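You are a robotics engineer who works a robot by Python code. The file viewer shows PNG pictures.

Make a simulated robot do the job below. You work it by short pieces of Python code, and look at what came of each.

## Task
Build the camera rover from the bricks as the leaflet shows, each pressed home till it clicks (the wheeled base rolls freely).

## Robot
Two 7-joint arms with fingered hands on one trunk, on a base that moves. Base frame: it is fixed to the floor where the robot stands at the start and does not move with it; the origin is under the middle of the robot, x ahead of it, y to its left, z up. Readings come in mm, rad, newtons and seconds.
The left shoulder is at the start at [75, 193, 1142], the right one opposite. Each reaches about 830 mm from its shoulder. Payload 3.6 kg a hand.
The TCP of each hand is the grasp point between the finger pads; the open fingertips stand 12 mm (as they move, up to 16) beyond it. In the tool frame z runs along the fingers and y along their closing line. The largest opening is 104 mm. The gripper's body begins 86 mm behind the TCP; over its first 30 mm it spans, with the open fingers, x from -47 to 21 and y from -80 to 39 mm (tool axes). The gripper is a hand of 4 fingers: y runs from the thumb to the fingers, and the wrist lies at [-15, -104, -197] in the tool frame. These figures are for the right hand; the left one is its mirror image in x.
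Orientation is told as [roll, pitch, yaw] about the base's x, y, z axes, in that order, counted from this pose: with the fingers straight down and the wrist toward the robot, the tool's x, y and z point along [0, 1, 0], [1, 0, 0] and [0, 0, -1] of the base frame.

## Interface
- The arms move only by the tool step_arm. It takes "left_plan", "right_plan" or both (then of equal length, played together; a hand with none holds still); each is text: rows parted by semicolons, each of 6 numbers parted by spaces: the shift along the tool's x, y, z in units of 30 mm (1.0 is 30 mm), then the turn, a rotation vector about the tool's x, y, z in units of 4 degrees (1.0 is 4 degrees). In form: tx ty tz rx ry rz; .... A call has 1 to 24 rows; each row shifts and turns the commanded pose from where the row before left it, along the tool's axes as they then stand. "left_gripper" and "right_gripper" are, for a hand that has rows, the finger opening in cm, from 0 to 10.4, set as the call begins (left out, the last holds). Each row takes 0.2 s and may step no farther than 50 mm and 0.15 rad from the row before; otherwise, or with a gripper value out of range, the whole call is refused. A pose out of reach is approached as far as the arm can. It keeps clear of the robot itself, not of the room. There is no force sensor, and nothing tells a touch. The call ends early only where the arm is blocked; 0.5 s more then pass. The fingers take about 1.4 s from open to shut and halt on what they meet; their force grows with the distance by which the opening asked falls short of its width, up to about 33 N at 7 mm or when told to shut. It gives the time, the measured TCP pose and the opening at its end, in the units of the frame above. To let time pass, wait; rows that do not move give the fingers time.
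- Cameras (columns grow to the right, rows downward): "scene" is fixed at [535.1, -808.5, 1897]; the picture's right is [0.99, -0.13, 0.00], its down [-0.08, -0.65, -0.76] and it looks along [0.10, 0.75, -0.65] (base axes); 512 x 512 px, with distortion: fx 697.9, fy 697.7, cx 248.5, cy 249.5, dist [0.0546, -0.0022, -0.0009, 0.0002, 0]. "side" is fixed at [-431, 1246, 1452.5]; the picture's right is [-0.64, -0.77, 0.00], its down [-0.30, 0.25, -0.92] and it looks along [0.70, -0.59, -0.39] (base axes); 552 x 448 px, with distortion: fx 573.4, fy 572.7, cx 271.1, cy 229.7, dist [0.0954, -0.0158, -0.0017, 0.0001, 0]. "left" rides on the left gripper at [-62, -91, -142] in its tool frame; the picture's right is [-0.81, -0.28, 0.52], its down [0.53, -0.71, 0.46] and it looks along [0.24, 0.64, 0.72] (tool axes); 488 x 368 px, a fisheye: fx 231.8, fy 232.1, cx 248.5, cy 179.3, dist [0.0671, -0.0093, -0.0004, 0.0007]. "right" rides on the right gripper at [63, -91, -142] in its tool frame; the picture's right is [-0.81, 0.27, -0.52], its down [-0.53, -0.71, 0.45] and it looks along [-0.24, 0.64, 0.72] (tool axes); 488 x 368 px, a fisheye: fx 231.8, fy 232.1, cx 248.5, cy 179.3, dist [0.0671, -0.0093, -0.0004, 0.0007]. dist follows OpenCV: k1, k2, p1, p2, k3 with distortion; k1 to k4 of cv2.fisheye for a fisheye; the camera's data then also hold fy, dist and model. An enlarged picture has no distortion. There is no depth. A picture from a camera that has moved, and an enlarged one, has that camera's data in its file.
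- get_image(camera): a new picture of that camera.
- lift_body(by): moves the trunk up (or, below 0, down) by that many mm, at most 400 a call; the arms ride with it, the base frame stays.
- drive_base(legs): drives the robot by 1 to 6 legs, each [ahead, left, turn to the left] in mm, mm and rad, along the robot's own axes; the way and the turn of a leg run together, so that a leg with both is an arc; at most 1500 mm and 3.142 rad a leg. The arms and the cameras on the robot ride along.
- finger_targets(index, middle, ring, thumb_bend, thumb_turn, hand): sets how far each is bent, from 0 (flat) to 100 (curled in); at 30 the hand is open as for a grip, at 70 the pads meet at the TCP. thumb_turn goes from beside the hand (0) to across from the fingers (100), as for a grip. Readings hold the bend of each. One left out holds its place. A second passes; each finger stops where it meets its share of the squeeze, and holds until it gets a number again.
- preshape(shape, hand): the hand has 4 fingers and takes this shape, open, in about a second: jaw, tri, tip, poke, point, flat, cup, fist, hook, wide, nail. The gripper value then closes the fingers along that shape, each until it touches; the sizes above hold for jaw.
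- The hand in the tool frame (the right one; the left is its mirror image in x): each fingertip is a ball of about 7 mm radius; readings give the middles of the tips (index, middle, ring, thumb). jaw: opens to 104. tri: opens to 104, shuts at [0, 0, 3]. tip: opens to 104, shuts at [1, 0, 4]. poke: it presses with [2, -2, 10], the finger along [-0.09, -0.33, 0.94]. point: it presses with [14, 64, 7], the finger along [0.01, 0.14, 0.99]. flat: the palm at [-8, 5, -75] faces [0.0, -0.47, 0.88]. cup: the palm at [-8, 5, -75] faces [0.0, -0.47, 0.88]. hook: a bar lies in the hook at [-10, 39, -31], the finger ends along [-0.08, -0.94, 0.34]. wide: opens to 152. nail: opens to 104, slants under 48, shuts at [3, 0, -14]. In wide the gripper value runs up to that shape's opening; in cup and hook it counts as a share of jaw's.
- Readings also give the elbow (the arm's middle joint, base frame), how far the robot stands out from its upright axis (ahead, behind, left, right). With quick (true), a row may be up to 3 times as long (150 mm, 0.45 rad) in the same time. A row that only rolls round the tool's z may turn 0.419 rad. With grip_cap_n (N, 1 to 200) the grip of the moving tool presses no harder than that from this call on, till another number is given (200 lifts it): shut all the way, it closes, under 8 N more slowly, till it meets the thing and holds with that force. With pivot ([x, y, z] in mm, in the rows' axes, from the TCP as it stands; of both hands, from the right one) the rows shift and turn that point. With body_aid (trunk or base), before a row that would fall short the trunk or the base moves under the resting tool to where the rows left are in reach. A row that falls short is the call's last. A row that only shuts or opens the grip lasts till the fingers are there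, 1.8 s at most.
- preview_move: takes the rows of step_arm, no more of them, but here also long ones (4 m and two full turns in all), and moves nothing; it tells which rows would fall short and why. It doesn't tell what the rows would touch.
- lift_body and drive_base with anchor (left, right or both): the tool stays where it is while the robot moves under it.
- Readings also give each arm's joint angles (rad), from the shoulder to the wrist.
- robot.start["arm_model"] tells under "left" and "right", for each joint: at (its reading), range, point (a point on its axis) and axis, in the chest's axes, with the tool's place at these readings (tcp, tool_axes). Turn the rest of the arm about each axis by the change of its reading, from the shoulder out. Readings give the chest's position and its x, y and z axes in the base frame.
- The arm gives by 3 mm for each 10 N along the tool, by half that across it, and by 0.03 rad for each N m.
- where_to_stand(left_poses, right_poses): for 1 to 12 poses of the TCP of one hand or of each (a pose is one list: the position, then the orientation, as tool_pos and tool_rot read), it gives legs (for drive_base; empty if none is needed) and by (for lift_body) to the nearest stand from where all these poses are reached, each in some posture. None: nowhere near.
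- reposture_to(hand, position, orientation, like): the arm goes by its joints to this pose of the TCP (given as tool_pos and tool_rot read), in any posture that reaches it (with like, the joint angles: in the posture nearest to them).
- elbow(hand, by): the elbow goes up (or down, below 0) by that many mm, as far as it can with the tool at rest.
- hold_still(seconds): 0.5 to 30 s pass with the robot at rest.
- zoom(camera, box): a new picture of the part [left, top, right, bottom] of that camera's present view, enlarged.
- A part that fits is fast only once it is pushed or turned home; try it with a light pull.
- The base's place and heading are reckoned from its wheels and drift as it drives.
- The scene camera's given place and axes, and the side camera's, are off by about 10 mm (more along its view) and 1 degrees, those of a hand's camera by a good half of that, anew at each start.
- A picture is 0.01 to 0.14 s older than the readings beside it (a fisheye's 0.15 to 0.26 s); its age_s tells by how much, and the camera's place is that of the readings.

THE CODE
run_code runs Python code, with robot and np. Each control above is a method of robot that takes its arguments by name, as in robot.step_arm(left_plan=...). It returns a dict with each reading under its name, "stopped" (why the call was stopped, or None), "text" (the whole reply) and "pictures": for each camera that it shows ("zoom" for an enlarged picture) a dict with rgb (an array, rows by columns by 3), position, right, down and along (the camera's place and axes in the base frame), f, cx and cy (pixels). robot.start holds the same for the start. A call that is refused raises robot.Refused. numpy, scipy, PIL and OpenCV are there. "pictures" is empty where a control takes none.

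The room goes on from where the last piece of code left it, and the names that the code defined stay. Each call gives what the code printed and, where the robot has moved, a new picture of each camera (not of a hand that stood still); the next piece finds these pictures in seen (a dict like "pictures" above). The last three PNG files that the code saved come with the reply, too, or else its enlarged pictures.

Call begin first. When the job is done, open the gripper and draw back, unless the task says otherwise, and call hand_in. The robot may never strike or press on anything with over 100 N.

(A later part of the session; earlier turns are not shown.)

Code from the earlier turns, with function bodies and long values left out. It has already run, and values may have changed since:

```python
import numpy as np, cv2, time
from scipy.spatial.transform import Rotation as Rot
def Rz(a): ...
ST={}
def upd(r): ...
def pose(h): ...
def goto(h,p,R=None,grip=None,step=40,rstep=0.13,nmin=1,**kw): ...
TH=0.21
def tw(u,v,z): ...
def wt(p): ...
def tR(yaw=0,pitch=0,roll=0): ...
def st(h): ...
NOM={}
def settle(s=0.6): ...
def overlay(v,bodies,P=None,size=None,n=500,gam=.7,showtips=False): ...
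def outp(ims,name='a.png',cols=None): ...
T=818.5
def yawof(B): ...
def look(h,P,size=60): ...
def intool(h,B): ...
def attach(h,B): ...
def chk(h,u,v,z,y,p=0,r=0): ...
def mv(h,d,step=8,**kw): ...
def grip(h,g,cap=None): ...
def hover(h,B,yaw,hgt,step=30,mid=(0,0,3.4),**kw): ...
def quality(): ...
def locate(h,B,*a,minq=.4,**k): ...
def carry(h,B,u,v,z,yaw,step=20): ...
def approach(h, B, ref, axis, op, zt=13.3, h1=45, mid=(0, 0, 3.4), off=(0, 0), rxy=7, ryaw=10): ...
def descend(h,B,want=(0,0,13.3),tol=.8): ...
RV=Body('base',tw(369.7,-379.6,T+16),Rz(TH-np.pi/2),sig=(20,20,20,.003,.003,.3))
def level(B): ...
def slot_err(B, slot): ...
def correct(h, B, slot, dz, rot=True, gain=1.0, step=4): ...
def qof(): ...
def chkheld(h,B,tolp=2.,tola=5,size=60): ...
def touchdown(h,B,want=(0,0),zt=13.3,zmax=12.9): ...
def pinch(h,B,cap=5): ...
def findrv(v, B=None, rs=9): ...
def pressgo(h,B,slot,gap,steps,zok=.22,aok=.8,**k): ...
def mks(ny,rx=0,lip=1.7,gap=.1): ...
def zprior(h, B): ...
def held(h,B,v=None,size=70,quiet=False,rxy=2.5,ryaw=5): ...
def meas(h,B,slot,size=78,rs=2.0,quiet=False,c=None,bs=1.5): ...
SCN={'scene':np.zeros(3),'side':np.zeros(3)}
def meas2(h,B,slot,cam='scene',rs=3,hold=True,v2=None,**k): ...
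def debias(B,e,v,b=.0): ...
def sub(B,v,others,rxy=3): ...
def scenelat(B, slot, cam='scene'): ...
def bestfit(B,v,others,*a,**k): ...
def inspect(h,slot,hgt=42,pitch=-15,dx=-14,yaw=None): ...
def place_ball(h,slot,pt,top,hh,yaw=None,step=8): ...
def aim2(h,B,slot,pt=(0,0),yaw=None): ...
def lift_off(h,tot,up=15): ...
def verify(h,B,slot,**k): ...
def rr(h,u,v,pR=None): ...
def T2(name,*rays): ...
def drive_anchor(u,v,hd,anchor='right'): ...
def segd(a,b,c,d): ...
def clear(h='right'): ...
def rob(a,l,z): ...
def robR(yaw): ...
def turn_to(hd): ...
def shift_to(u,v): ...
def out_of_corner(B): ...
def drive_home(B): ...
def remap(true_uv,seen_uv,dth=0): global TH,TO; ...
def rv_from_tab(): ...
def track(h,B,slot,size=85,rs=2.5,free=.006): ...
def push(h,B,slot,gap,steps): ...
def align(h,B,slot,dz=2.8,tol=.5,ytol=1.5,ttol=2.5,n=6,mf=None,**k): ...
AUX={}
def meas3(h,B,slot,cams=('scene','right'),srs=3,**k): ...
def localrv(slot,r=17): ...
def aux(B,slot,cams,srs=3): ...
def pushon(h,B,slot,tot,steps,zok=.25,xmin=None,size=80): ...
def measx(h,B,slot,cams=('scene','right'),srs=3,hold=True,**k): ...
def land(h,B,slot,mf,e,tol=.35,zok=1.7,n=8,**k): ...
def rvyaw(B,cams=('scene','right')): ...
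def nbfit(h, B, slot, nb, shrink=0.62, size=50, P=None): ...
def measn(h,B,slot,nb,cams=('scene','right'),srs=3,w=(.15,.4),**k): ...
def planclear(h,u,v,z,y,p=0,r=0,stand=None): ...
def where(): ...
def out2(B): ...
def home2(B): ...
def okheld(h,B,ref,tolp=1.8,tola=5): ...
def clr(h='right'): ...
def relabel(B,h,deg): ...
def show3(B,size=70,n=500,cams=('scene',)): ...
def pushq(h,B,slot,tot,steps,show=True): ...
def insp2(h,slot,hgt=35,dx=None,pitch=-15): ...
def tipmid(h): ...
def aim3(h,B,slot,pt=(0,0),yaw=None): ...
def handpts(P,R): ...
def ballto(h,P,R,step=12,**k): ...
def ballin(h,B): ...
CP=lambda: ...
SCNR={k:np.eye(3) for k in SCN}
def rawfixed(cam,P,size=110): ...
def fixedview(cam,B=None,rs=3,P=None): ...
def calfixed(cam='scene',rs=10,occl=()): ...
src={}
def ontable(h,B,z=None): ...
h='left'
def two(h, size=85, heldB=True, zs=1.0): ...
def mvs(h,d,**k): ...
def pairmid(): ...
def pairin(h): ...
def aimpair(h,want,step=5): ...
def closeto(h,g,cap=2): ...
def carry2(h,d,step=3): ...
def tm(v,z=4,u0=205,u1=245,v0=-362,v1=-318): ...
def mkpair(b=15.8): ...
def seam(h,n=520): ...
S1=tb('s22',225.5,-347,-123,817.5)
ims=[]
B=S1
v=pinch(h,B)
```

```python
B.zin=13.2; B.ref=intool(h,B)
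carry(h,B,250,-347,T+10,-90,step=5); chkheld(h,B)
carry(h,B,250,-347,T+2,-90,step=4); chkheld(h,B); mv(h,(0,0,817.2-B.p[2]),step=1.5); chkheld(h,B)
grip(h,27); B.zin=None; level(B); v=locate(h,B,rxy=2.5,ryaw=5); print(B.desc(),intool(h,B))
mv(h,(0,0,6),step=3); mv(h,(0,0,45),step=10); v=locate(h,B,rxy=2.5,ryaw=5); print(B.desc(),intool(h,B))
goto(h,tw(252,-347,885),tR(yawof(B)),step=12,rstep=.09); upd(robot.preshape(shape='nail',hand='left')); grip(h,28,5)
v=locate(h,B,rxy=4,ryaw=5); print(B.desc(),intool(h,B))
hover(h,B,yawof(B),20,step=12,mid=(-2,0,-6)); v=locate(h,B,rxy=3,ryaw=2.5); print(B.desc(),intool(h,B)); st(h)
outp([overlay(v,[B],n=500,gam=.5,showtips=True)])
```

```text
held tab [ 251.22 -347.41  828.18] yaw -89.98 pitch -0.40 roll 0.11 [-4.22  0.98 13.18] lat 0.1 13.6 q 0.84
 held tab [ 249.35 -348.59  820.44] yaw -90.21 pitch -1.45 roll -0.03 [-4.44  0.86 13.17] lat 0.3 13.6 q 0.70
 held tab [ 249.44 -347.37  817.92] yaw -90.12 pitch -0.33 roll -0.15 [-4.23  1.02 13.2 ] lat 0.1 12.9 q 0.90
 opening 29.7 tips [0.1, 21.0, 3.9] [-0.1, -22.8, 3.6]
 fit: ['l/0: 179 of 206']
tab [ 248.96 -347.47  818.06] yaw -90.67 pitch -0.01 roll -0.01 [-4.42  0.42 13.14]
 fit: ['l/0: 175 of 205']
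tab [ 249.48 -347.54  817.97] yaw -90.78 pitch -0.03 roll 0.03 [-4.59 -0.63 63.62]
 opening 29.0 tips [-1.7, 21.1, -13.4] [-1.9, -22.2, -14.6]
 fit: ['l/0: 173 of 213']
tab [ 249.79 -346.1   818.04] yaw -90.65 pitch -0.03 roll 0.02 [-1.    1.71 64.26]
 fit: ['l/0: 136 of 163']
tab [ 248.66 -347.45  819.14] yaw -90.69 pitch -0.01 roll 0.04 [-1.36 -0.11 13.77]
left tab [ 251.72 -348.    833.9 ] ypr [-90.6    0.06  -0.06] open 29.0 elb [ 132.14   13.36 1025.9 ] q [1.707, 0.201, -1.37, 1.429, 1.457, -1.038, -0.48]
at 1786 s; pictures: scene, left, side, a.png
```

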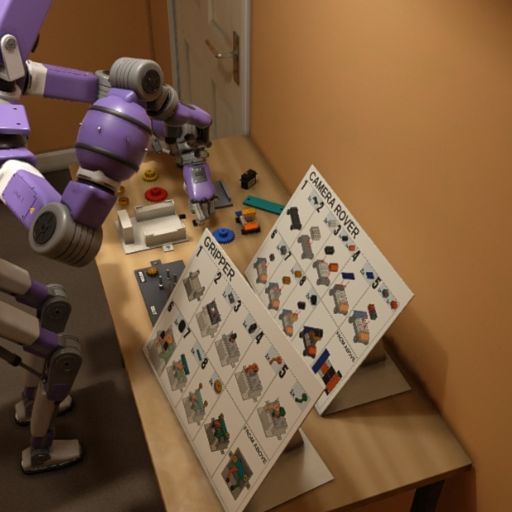

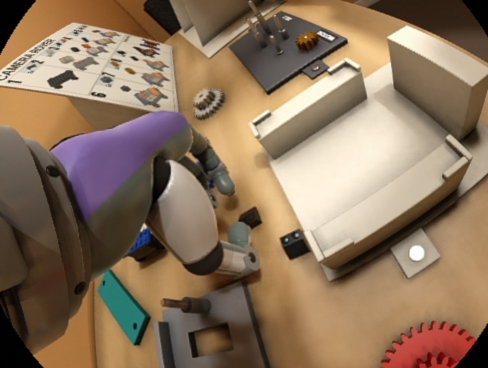

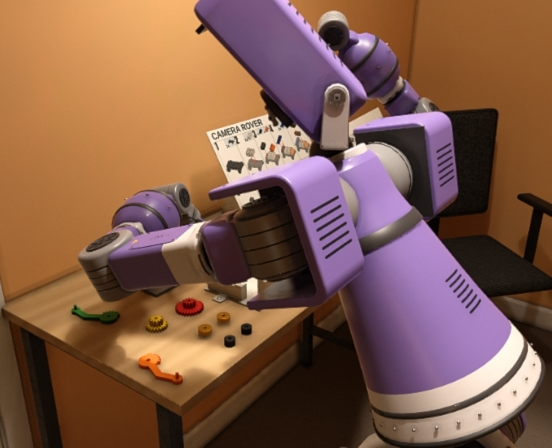

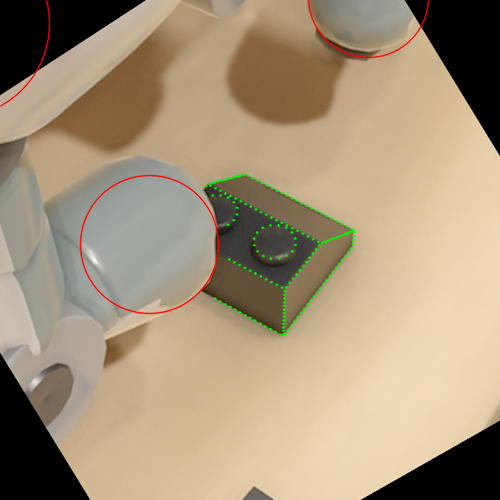

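```python
def tri3(h,B,n=420,sz=46):
    P=B.p+[0,0,4]; a=look(h,P,sz+8).virt(P,sz,n,.5).rgb; b=look('right',P,75).virt(P,sz,n,.5).rgb
    return [a,b]
v=descend(h,B,(-2,0,0)); v=descend(h,B,(-2,0,-5.3),tol=.6); print(ST['left_fingertips'][0],ST['left_fingertips'][3])
for i in range(2):
    mv(h,(0,0,-.8)); v=locate(h,B,rxy=2,ryaw=0,quiet=True,minq=.3); print(' down',intool(h,B),ST['left_fingertips'][0],ST['left_fingertips'][3])
    if intool(h,B)[2]<-6.2: break
ims=[tri3(h,B)]
for g in (22,18):
    grip(h,g,3); v=locate(h,B,rxy=2,ryaw=2.5,quiet=True,minq=.3); print(B.desc(),intool(h,B)); ims.append(tri3(h,B))
outp([a for a,b in ims]+[b for a,b in ims],cols=3)
```

```text
intool [-1.98 -0.21  2.15]
 intool [-2.15  0.07 -0.02]
 intool [-2.26 -0.05 -4.09]
 intool [-1.16  0.29 -5.01]
 intool [-2.29  0.05 -5.08]
[-1.7, 21.1, -13.4] [-1.9, -22.2, -14.6]
 down [-2.2  -0.03 -5.97] [-1.7, 21.1, -13.4] [-1.9, -22.2, -14.6]
 down [-2.3  -0.17 -6.92] [-1.7, 21.1, -13.4] [-1.9, -22.2, -14.6]
 opening 22.5 tips [-3.0, 18.2, -14.1] [-1.8, -19.1, -15.6]
tab [ 248.6  -347.13  818.92] yaw -90.57 pitch -0.01 roll 0.04 [-2.12  0.17 -6.31]
 opening 17.9 tips [-3.2, 15.3, -13.9] [-2.7, -16.9, -14.9]
tab [ 248.64 -347.27  819.02] yaw -90.61 pitch 0.00 roll 0.04 [-2.07  0.23 -6.32]
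at 1797 s; pictures: scene, left, side, a.png
```

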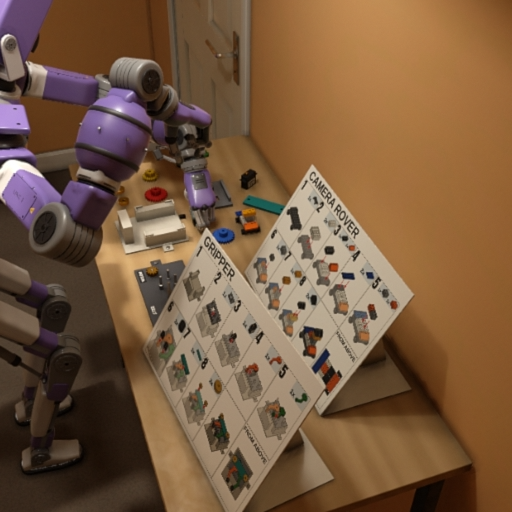

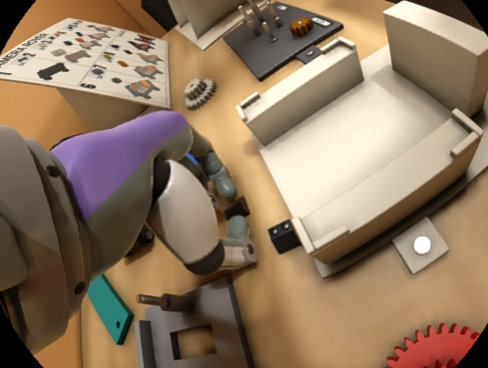

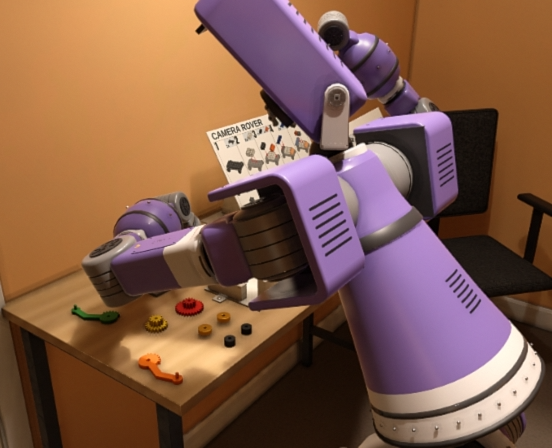

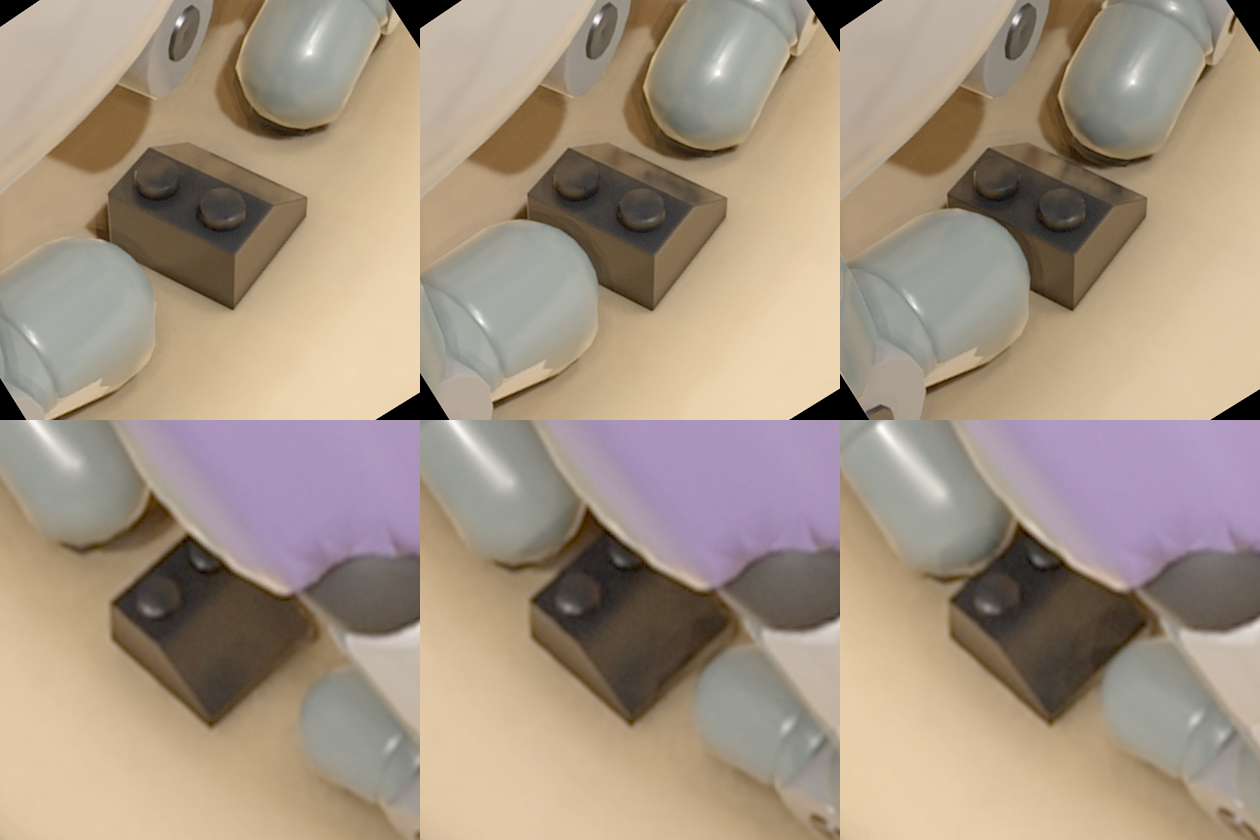

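```python
mv(h,(0,0,-.7)); v=locate(h,B,rxy=2,ryaw=0,quiet=True,minq=.3); print(' down',intool(h,B),ST['left_fingertips'][0],ST['left_fingertips'][3]); ims=[tri3(h,B)]
B.ref=intool(h,B); attach(h,B); grip(h,0,2); v=held(h,B,quiet=True); print(B.desc(),intool(h,B),slot_err(B,(0,0,0))[3:],quality()); ims.append(tri3(h,B)); o=overlay(v,[B],n=420,gam=.5,showtips=True)
outp([a for a,b in ims]+[o]+[b for a,b in ims],cols=3)
```

```text
down [-2.07  0.15 -6.48] [-3.2, 15.3, -13.9] [-2.7, -16.9, -14.9]
 opening 12.7 tips [-2.4, 12.8, -14.6] [-1.3, -14.9, -15.1]
tab [ 248.44 -347.31  819.73] yaw -91.37 pitch 3.34 roll 0.24 [-2.12 -0.11 -7.12] [0.06 3.35 1.  ] 0.8582089552238806
at 1799 s; pictures: scene, left, side, a.png
```

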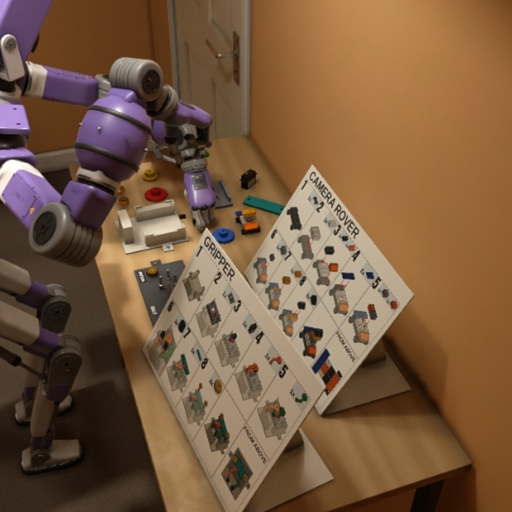

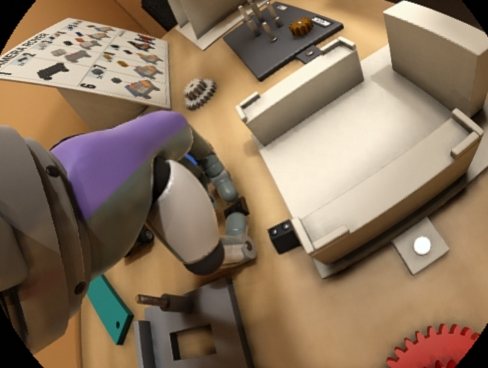

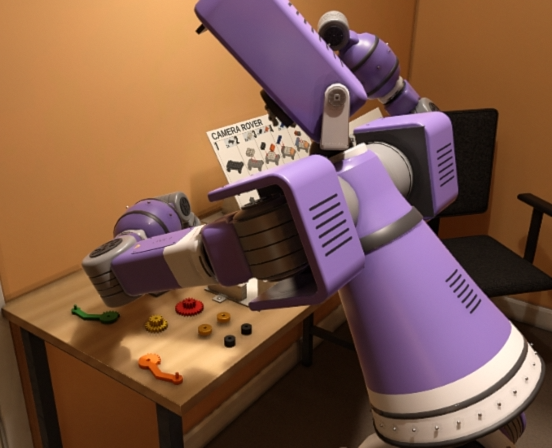

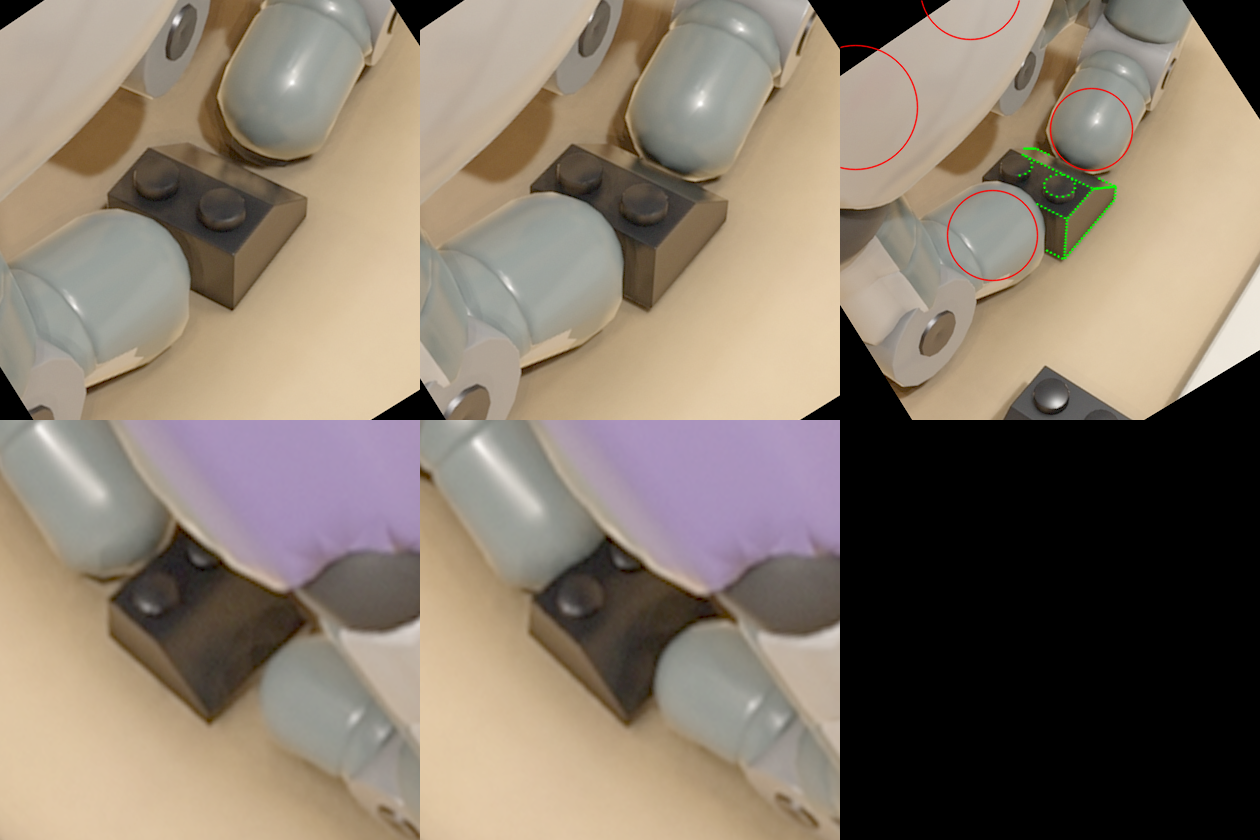

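```python
ims=[]
for d in (1,1,1.5):
    mv(h,(0,0,d),step=1); v=held(h,B,quiet=True,size=55); e=np.degrees(Rot.from_matrix(Rz(-TH)@B.R).as_euler('xyz'))
    print(B.desc(),intool(h,B),'q %.2f'%quality(),ST['left_opening'],ST['left_fingertips'][0],ST['left_fingertips'][3]); ims.append(tri3(h,B))
    if abs(e[1])>11 or quality()<.5: break
outp([a for a,b in ims]+[b for a,b in ims],cols=len(ims))
```

```text
tab [ 249.91 -345.18  820.28] yaw -90.68 pitch 5.35 roll 0.33 [-2.54 -1.11 -7.88] q 0.81 11.8 [-3.3, 12.6, -13.5] [-1.3, -14.9, -15.1]
tab [ 248.61 -346.02  820.32] yaw -90.09 pitch 7.77 roll 2.04 [-2.63 -1.71 -8.02] q 0.83 11.9 [-3.0, 11.9, -13.2] [-1.3, -14.9, -15.1]
tab [ 248.8  -345.67  822.92] yaw -90.16 pitch 7.74 roll 2.06 [-2.19 -0.92 -7.02] q 0.82 11.9 [-3.0, 11.9, -13.2] [-1.3, -14.9, -15.1]
at 1802 s; pictures: scene, side, a.png
```

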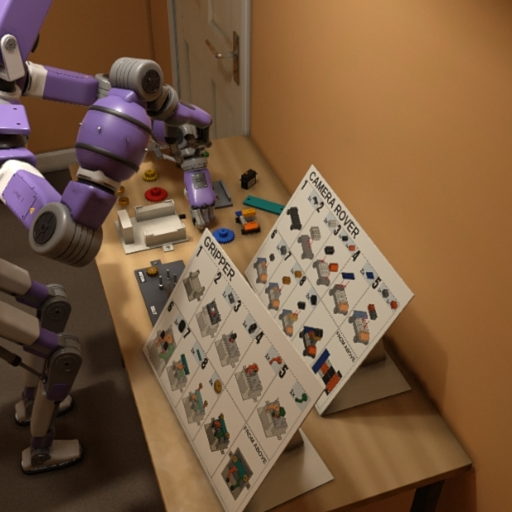

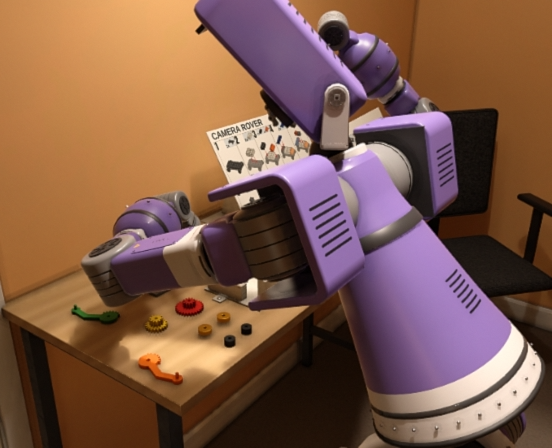

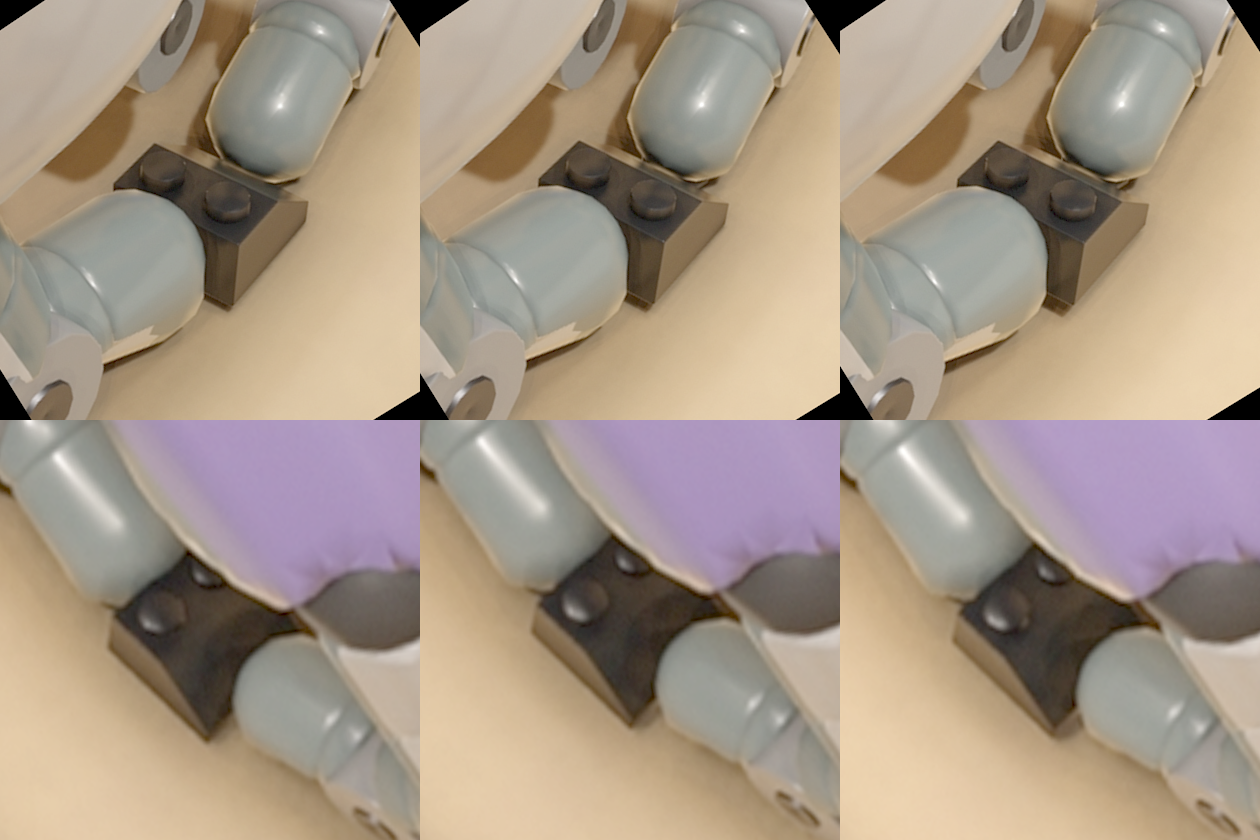

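```python
def rep(h,B,size=55):
    v=held(h,B,quiet=True,size=size); globals()['LV']=v; p,R=pose(h)
    print('t %.0f'%ST['last'].get('time',0) if False else '',B.desc(),intool(h,B),'q %.2f'%quality(),ST[h+'_opening'],ST[h+'_fingertips'][0],ST[h+'_fingertips'][3]); return np.degrees(Rot.from_matrix(Rz(-TH)@B.R).as_euler('xyz'))
B.zin=-7.4
for k,(d,w) in enumerate([((0,0,1.5),2),((3,0,0),3),((-3,0,0),5)]):
    mv(h,d,step=1.5); settle(w); e=rep(h,B)
    if abs(e[1])>13 or quality()<.5: break
outp(tri3(h,B)+[overlay(LV,[B],n=420,gam=.5,showtips=True)],cols=3)
```

```text
tab [ 249.03 -345.88  822.8 ] yaw -90.05 pitch 7.73 roll 2.11 [-2.3  -1.16 -7.4 ] q 0.78 11.9 [-3.0, 11.9, -13.2] [-1.3, -14.9, -15.1]
 tab [ 252.82 -346.92  824.8 ] yaw -90.01 pitch 7.67 roll 2.14 [-2.3  -1.16 -7.4 ] q 0.78 11.9 [-3.0, 11.9, -13.2] [-1.3, -14.9, -15.1]
 tab [ 250.3  -345.56  824.4 ] yaw -90.01 pitch 7.74 roll 2.18 [-2.29 -1.16 -7.39] q 0.78 11.9 [-3.0, 11.9, -13.2] [-1.3, -14.9, -15.1]
at 1815 s; pictures: scene, side, a.png
```

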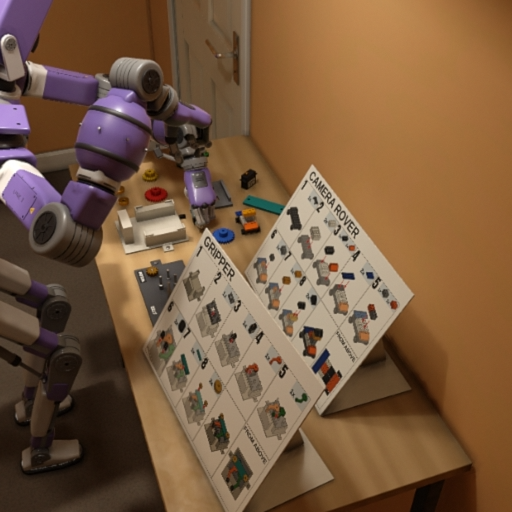

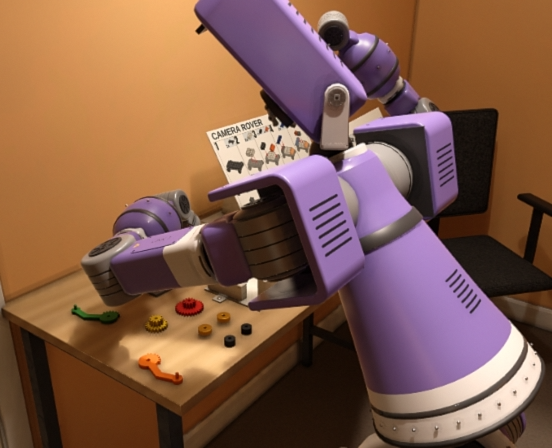

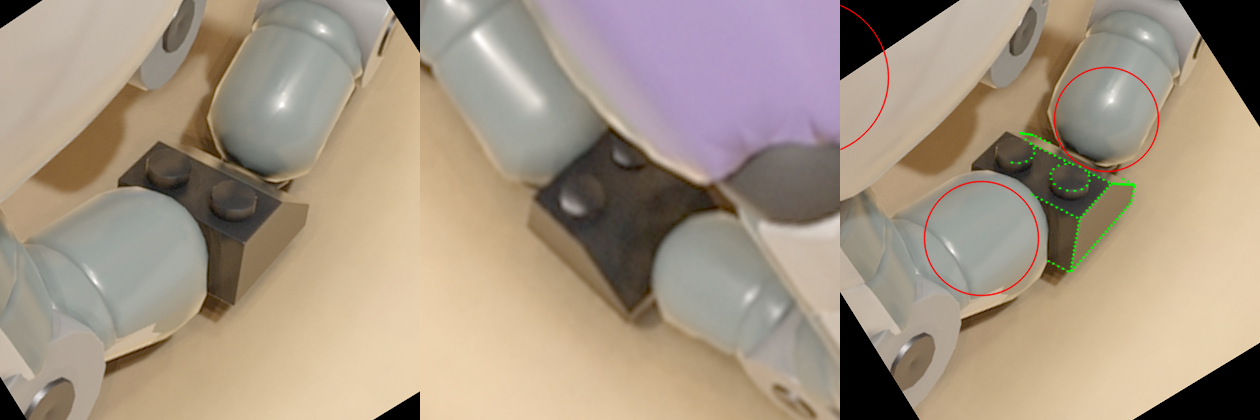

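```python
B.ref=intool(h,B)
mv(h,(0,0,20),step=4); carry(h,B,255,-335,T+85,-91,step=8); e=rep(h,B)
goto('right',tw(170,-500,1150),tR(18),step=25); clr()
shift_to(-195,-280); print(ST['last']['stopped']); settle(); e=rep(h,B); clr(); st('left'); st('right')
v=look('right',RV.p+[0,0,15],140); q=findrv(v,None,9); print(q,RV.desc()); ims=[overlay(v,[RV],n=500)]
outp(ims+[overlay(LV,[B],n=500,gam=.5)])
```

```text
tab [ 255.64 -336.28  902.67] yaw -90.73 pitch 0.03 roll 0.05 [-2.26 -1.21 -7.4 ] q 0.84 11.9 [-3.0, 11.9, -13.2] [-1.3, -14.9, -15.1]
  clear: upper 218 fore 212 hand 220 cam 338 | elbow [ -60. -707. 1146.] wrist [  74. -546. 1346.]
robot [-196. -286.    0.] 0.2
None
 tab [ 292.85 -403.28  903.36] yaw -90.81 pitch 0.18 roll 0.09 [-2.25 -1.17 -7.38] q 0.80 11.9 [-3.0, 11.9, -13.2] [-1.3, -14.9, -15.1]
  clear: upper 188 fore 176 hand 160 cam 280 | elbow [ -22. -776. 1144.] wrist [ 112. -615. 1344.]
left tab [ 296.48 -405.82  897.1 ] ypr [-91.28  -7.96  -2.35] open 11.9 elb [ 170.42  -31.03 1037.7 ] q [1.731, 0.274, -1.244, 1.48, 1.613, -1.075, -0.548]
right tab [ 205.42 -567.38 1148.3 ] ypr [17.92 -0.06  0.17] open 26.6 elb [ -23.18 -775.99 1145.1 ] q [1.897, 1.325, -0.524, 2.15, 1.686, -1.744, 0.51]
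0.42008196721311475 tab [ 367.2  -397.81  833.01] yaw -92.16 pitch 0.05 roll -0.01
at 1823 s; pictures: scene, right, left, side, a.png
```

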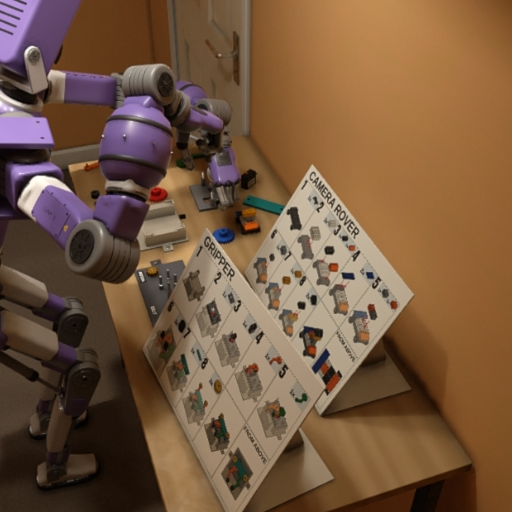

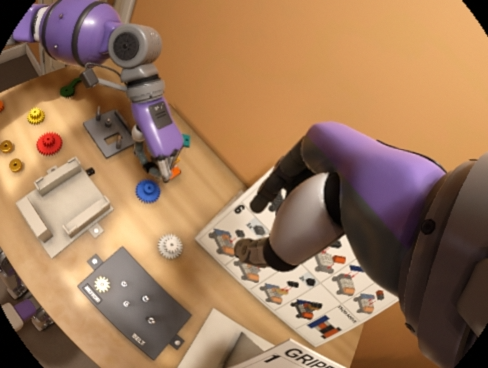

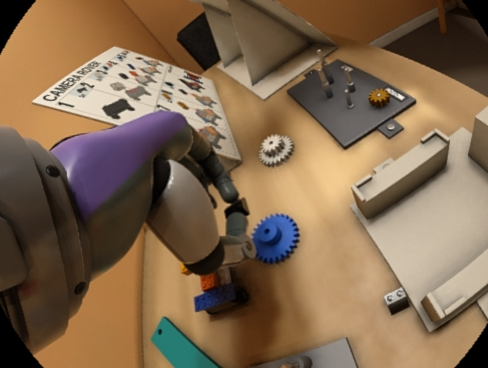

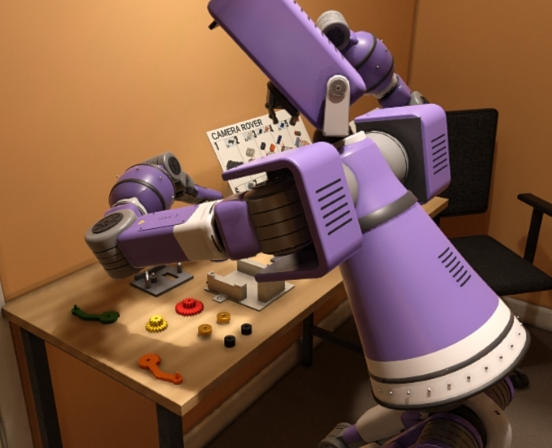

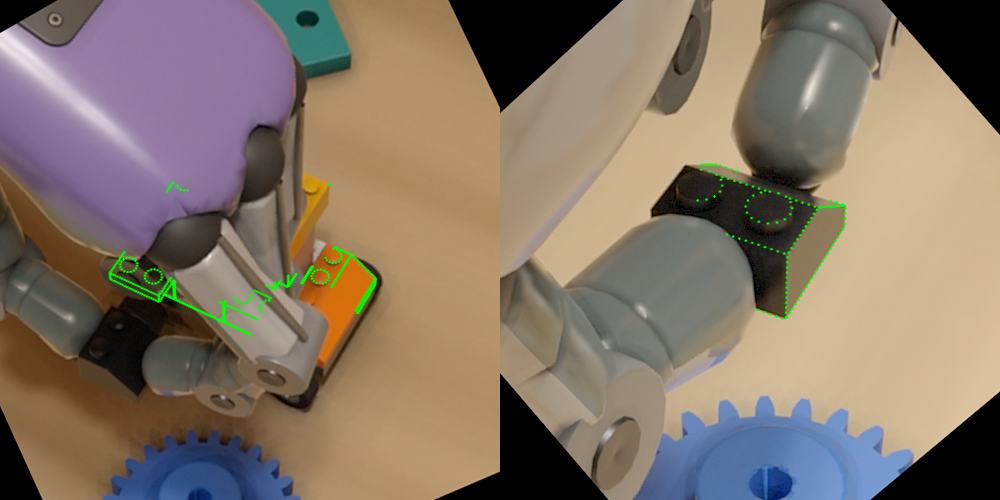

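```python
rv_from_tab(); print(RV.desc())
carry(h,B,300,-395,T+110,-92,step=8); carry(h,B,405,-395,T+110,-92,step=12); e=rep(h,B); st(h)
v=look(h,RV.p+[0,0,15],125); q=findrv(v,None,12); print(q,RV.desc()); ims=[overlay(v,[RV],n=500)]
outp(ims)
```

```text
tab [ 369.34 -400.67  834.69] yaw -92.33 pitch 0.00 roll 0.00
 tab [ 405.22 -395.61  928.05] yaw -91.63 pitch -0.02 roll 0.47 [-2.17 -1.17 -7.39] q 0.88 11.9 [-3.0, 11.9, -13.2] [-1.3, -14.9, -15.1]
left tab [ 408.74 -398.23  921.8 ] ypr [-92.26  -8.08  -2.23] open 11.9 elb [ 186.76 -122.71 1086.4 ] q [1.88, -0.023, -1.107, 0.674, 1.758, -1.288, -1.051]
0.7940563086548488 tab [ 366.88 -399.    835.86] yaw -92.46 pitch 0.42 roll 0.17
at 1828 s; pictures: scene, left, side, a.png
```

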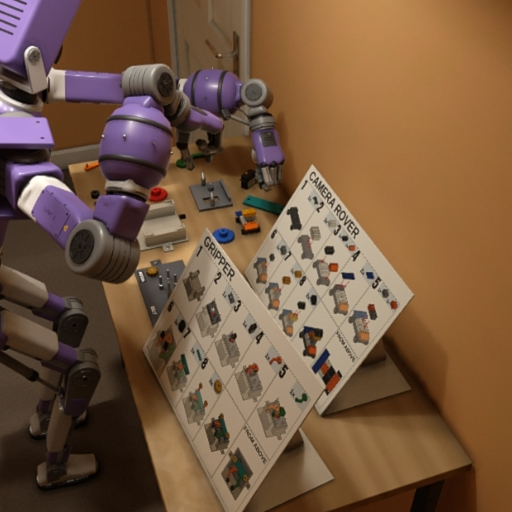

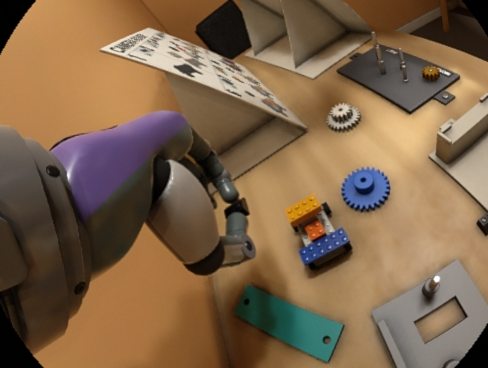

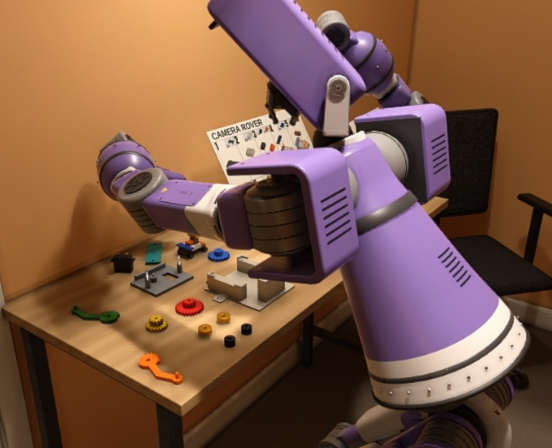

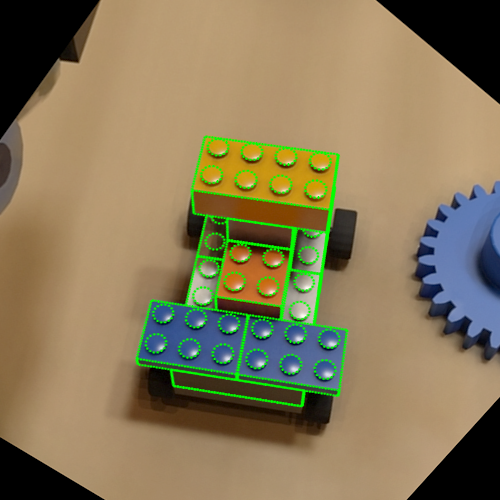

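```python
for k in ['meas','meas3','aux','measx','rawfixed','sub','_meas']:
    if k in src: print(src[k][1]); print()
print(SCN,{k:np.degrees(Rot.from_matrix(v_).as_rotvec()).round(2) for k,v_ in SCNR.items()})
level(RV); ims=[]
for c in ('scene','right'):
    if c=='right': SCN[c]=np.zeros(3); SCNR[c]=np.eye(3)
    calfixed(c,14); v=fixedview(c); print(c,v.q); ims.append(overlay(v,[RV],n=500,gam=.55))
outp(ims)
```

```text
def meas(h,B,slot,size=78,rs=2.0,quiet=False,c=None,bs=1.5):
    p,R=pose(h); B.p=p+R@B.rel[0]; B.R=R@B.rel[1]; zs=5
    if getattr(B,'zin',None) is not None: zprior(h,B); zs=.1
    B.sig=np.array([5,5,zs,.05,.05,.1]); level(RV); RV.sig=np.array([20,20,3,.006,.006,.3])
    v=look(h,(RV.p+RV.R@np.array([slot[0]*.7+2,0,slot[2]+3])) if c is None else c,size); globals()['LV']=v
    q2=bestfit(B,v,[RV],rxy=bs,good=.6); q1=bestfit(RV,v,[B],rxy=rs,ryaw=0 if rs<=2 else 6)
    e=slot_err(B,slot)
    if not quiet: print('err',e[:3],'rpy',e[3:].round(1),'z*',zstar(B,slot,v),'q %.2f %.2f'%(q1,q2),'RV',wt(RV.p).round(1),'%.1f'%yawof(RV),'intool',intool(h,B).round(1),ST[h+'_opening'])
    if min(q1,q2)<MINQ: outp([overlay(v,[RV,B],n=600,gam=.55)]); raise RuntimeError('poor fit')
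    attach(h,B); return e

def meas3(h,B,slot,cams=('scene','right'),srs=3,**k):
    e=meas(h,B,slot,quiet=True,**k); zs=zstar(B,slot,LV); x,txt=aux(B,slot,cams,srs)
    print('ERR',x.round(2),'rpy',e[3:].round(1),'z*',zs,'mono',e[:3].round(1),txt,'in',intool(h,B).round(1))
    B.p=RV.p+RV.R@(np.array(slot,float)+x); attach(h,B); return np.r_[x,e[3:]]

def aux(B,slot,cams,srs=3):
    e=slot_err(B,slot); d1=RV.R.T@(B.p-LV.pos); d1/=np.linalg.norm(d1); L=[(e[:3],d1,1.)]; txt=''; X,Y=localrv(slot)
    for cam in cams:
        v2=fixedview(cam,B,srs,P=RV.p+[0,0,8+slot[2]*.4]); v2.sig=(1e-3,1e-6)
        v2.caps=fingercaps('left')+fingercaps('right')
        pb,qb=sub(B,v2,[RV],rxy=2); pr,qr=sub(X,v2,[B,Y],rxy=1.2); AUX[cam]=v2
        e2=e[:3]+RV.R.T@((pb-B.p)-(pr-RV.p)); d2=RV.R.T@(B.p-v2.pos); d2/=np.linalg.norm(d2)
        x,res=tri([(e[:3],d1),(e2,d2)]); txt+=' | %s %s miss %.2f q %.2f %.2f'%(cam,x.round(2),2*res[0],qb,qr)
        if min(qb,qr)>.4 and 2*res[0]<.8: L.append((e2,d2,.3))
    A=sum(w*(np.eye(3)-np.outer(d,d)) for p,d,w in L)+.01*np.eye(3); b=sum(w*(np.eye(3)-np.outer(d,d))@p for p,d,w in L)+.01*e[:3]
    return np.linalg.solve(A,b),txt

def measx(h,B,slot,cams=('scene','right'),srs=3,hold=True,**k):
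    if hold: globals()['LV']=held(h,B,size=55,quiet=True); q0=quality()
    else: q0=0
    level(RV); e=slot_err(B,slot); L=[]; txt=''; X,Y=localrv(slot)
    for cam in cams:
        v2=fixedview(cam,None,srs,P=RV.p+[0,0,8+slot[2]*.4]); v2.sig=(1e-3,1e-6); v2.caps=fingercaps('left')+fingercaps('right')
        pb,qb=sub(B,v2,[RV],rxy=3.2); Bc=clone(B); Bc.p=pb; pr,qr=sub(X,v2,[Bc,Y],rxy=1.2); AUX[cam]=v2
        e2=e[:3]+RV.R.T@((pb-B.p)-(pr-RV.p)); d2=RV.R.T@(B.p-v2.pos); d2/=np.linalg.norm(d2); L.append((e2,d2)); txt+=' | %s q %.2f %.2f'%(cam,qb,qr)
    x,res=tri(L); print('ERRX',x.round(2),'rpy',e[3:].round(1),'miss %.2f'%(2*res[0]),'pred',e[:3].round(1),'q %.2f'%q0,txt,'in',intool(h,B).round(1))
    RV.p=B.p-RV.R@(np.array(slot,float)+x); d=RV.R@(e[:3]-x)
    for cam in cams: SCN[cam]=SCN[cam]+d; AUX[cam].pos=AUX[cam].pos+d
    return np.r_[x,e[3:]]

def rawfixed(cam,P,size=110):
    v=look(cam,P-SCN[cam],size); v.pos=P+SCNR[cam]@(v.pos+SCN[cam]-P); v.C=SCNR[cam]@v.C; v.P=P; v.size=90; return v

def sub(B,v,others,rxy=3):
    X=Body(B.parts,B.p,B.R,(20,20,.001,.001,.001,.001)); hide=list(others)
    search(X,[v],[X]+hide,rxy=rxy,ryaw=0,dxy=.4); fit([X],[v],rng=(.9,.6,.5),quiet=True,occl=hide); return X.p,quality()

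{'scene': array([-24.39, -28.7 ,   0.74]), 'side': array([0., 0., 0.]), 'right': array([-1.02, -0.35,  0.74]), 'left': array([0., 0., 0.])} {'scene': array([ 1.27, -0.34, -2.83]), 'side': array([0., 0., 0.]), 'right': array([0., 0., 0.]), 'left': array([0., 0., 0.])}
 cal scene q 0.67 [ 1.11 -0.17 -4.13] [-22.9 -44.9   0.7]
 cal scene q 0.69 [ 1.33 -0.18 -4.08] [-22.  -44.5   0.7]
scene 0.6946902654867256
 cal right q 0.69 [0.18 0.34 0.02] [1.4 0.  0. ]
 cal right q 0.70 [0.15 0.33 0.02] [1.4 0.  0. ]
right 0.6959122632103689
at 1828 s; pictures: a.png
```

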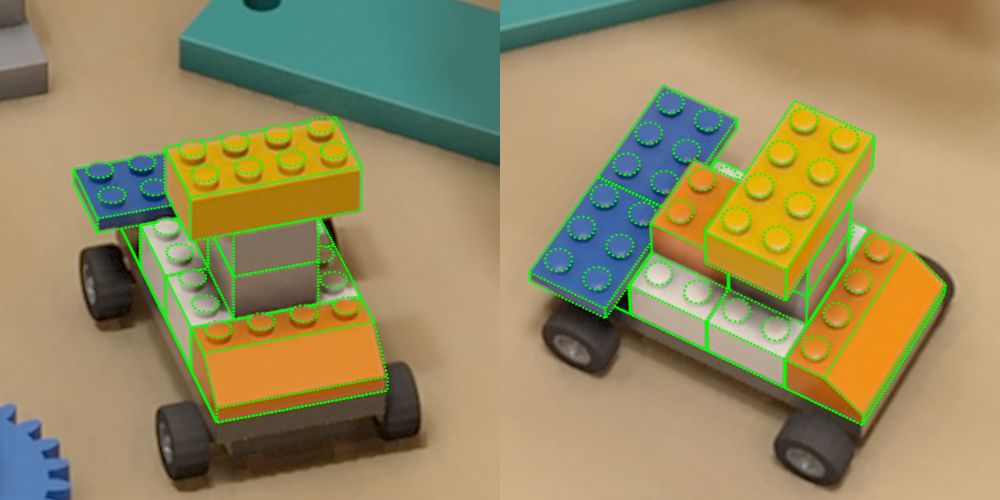

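```python
for a in [(207,-460,940,20),(215,-480,940,28),(225,-500,945,35),(200,-470,960,25),(190,-520,1050,22)]:
    planclear('right',*a); P=tw(*a[:3]); R=tR(a[3]); cam=P+R@NOM['right'][0]; d=RV.R.T@(cam-(RV.p+[0,0,40])); print('   cam',wt(cam).round(),'dir in RV',(d/np.linalg.norm(d)).round(2),'dist %.0f'%np.linalg.norm(d))
chk('right',215,-480,940,28)
```

```text
(207, -460, 940, 20, 0, 0) None err 10.0 q4 2.49 marg 0.02 upper 87 fore 87 hand 170 cam 286 elb [   6. -714.  972.] wr [ 128. -513. 1140.]
   cam [ 100. -430. 1081.] dir in RV [ 0.13 -0.78  0.61] dist 338
(215, -480, 940, 28, 0, 0) None err 0.0 q4 2.47 marg 0.05 upper 189 fore 120 hand 153 cam 250 elb [ -34. -777. 1096.] wr [ 130. -542. 1137.]
   cam [ 105. -466. 1081.] dir in RV [ 0.23 -0.76  0.61] dist 339
(225, -500, 945, 35, 0, 0) None err 0.0 q4 2.37 marg 0.15 upper 207 fore 108 hand 137 cam 216 elb [ -48. -782. 1108.] wr [ 148. -572. 1142.]
   cam [ 114. -499. 1086.] dir in RV [ 0.32 -0.72  0.61] dist 344
(200, -470, 960, 25, 0, 0) None err 8.6 q4 2.49 marg 0.02 upper 118 fore 106 hand 177 cam 270 elb [  -7. -742. 1011.] wr [ 124. -531. 1160.]
   cam [  91. -450. 1101.] dir in RV [ 0.17 -0.76  0.63] dist 360
(190, -520, 1050, 22, 0, 0) None err 0.0 q4 2.45 marg 0.07 upper 228 fore 174 hand 174 cam 252 elb [ -64. -787. 1140.] wr [  99. -573. 1247.]
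   cam [  82. -494. 1191.] dir in RV [ 0.25 -0.64  0.72] dist 435
right (215, -480, 940, 28, 0, 0) err 0.0 q [ 1.41  1.35 -0.83  2.47  1.17 -1.18  0.62] marg 0.05 elb [ -34. -777. 1096.] | every row is in reach
at 1828 s; pictures: scene, side
```

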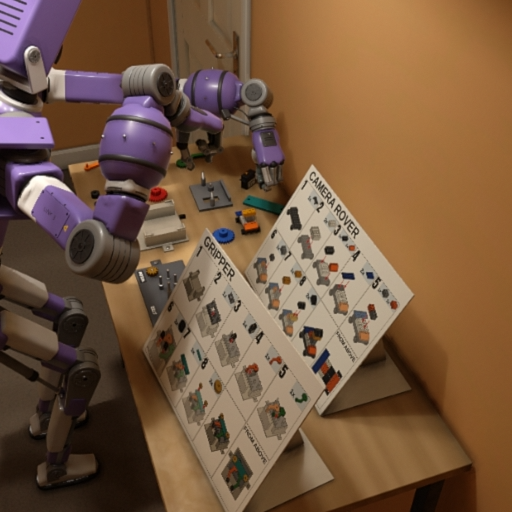

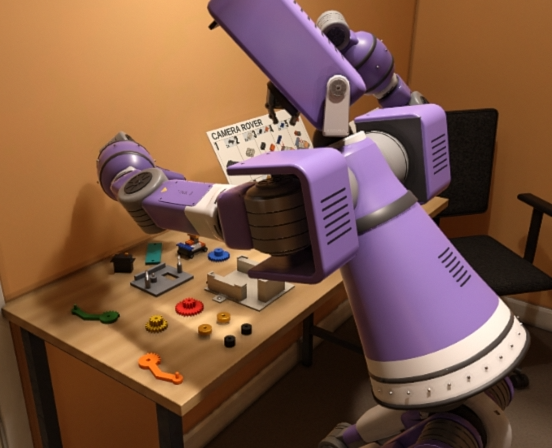

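```python
for a in [(215,-520,1060,25),(235,-490,990,29),(240,-485,950,30)]: planclear('right',*a)
goto('right',tw(220,-510,1060),tR(26),step=20); clr(); goto('right',tw(235,-488,990),tR(29),step=15); clr(); goto('right',tw(240,-485,952),tR(30),step=12); settle(); clr(); st('right')
e=rep(h,B); v=look(h,RV.p+[0,0,15],125); q=findrv(v,None,4); level(RV); print(q,RV.desc())
SCN['right']=np.zeros(3); SCNR['right']=np.eye(3); calfixed('right',8); v=fixedview('right'); print(v.q); outp([overlay(v,[RV],n=500,gam=.55)])
```

```text
(215, -520, 1060, 25, 0, 0) None err 0.0 q4 2.34 marg 0.18 upper 196 fore 151 hand 176 cam 245 elb [ -34. -780. 1127.] wr [ 127. -578. 1257.]
(235, -490, 990, 29, 0, 0) None err 0.0 q4 2.36 marg 0.15 upper 174 fore 113 hand 152 cam 239 elb [ -17. -772. 1100.] wr [ 151. -554. 1187.]
(240, -485, 950, 30, 0, 0) None err 0.0 q4 2.36 marg 0.15 upper 172 fore 103 hand 135 cam 238 elb [ -20. -772. 1089.] wr [ 157. -550. 1147.]
  clear: upper 177 fore 140 hand 184 cam 257 | elbow [ -18. -775. 1119.] wrist [ 134. -570. 1256.]
  clear: upper 169 fore 110 hand 150 cam 244 | elbow [ -14. -771. 1094.] wrist [ 152. -552. 1185.]
  clear: upper 168 fore 102 hand 136 cam 241 | elbow [ -18. -770. 1084.] wrist [ 157. -550. 1149.]
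right tab [ 239.75 -484.36  954.1 ] ypr [30.3  -0.06 -0.06] open 26.7 elb [ -21.13 -772.23 1084.2 ] q [1.396, 1.279, -0.745, 2.36, 1.239, -1.229, 0.492]
 tab [ 405.26 -395.62  927.96] yaw -91.68 pitch -0.01 roll 0.35 [-2.16 -1.15 -7.39] q 0.85 11.9 [-3.0, 11.9, -13.2] [-1.3, -14.9, -15.1]
0.7909280500521376 tab [ 366.68 -399.07  835.94] yaw -92.55 pitch 0.00 roll 0.00
 cal right q 0.75 [ 0.15  0.29 -0.06] [ 0.  -0.3  0. ]
 cal right q 0.76 [ 0.12  0.24 -0.1 ] [ 0.  -0.1  0. ]
0.7402852926709297
at 1833 s; pictures: scene, right, side, a.png
```

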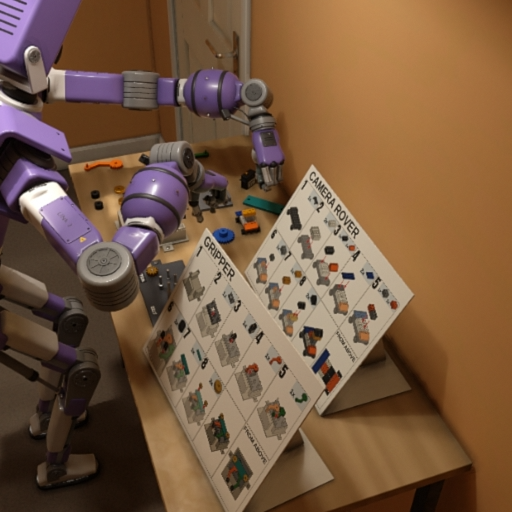

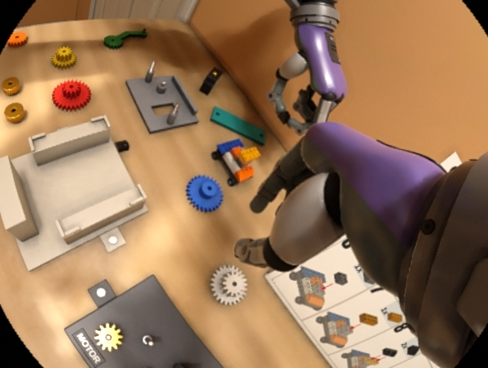

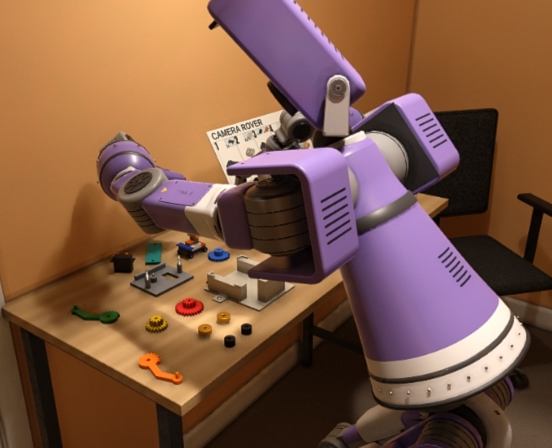

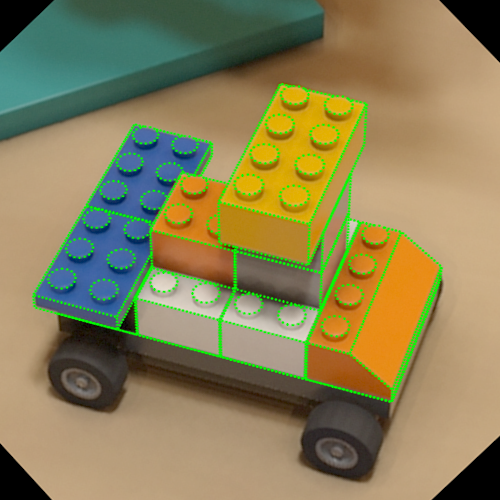

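```python
slotA=np.array([8,8,38.4]); slotB=np.array([8,-8,38.4]); slot=slotA
correct(h,B,slot,35,step=10); e=rep(h,B); correct(h,B,slot,12,step=6); settle()
e=meas3(h,B,slot,cams=('right',),rs=3,size=78)
def show2(B,size=60,n=600): outp([overlay(LV,[RV,B],n=n,gam=.55),overlay(AUX['right'],[RV,B],P=B.p+[0,0,0],size=size,n=n,gam=.55)])
show2(B); st(h)
```

```text
tab [ 375.47 -406.48  909.88] yaw -92.63 pitch -0.26 roll -0.11 [-2.13 -1.14 -7.39] q 0.88 11.9 [-3.0, 11.9, -13.2] [-1.3, -14.9, -15.1]
ERR [-0.01 -0.3  13.18] rpy [ 0.1 -0.  -0.2] z* [ 0.11 -0.24 13.06] mono [-0.2 -0.4 13.3]  | right [ 0.   -0.29 13.17] miss 0.02 q 0.56 0.80 in [-2.1 -1.2 -7.4]
left tab [ 377.   -410.62  880.8 ] ypr [-93.23  -7.96  -2.75] open 11.9 elb [ 181.85 -103.84 1052.1 ] q [1.785, 0.044, -1.182, 0.881, 1.749, -1.192, -0.969]
at 1837 s; pictures: scene, left, side, a.png
```

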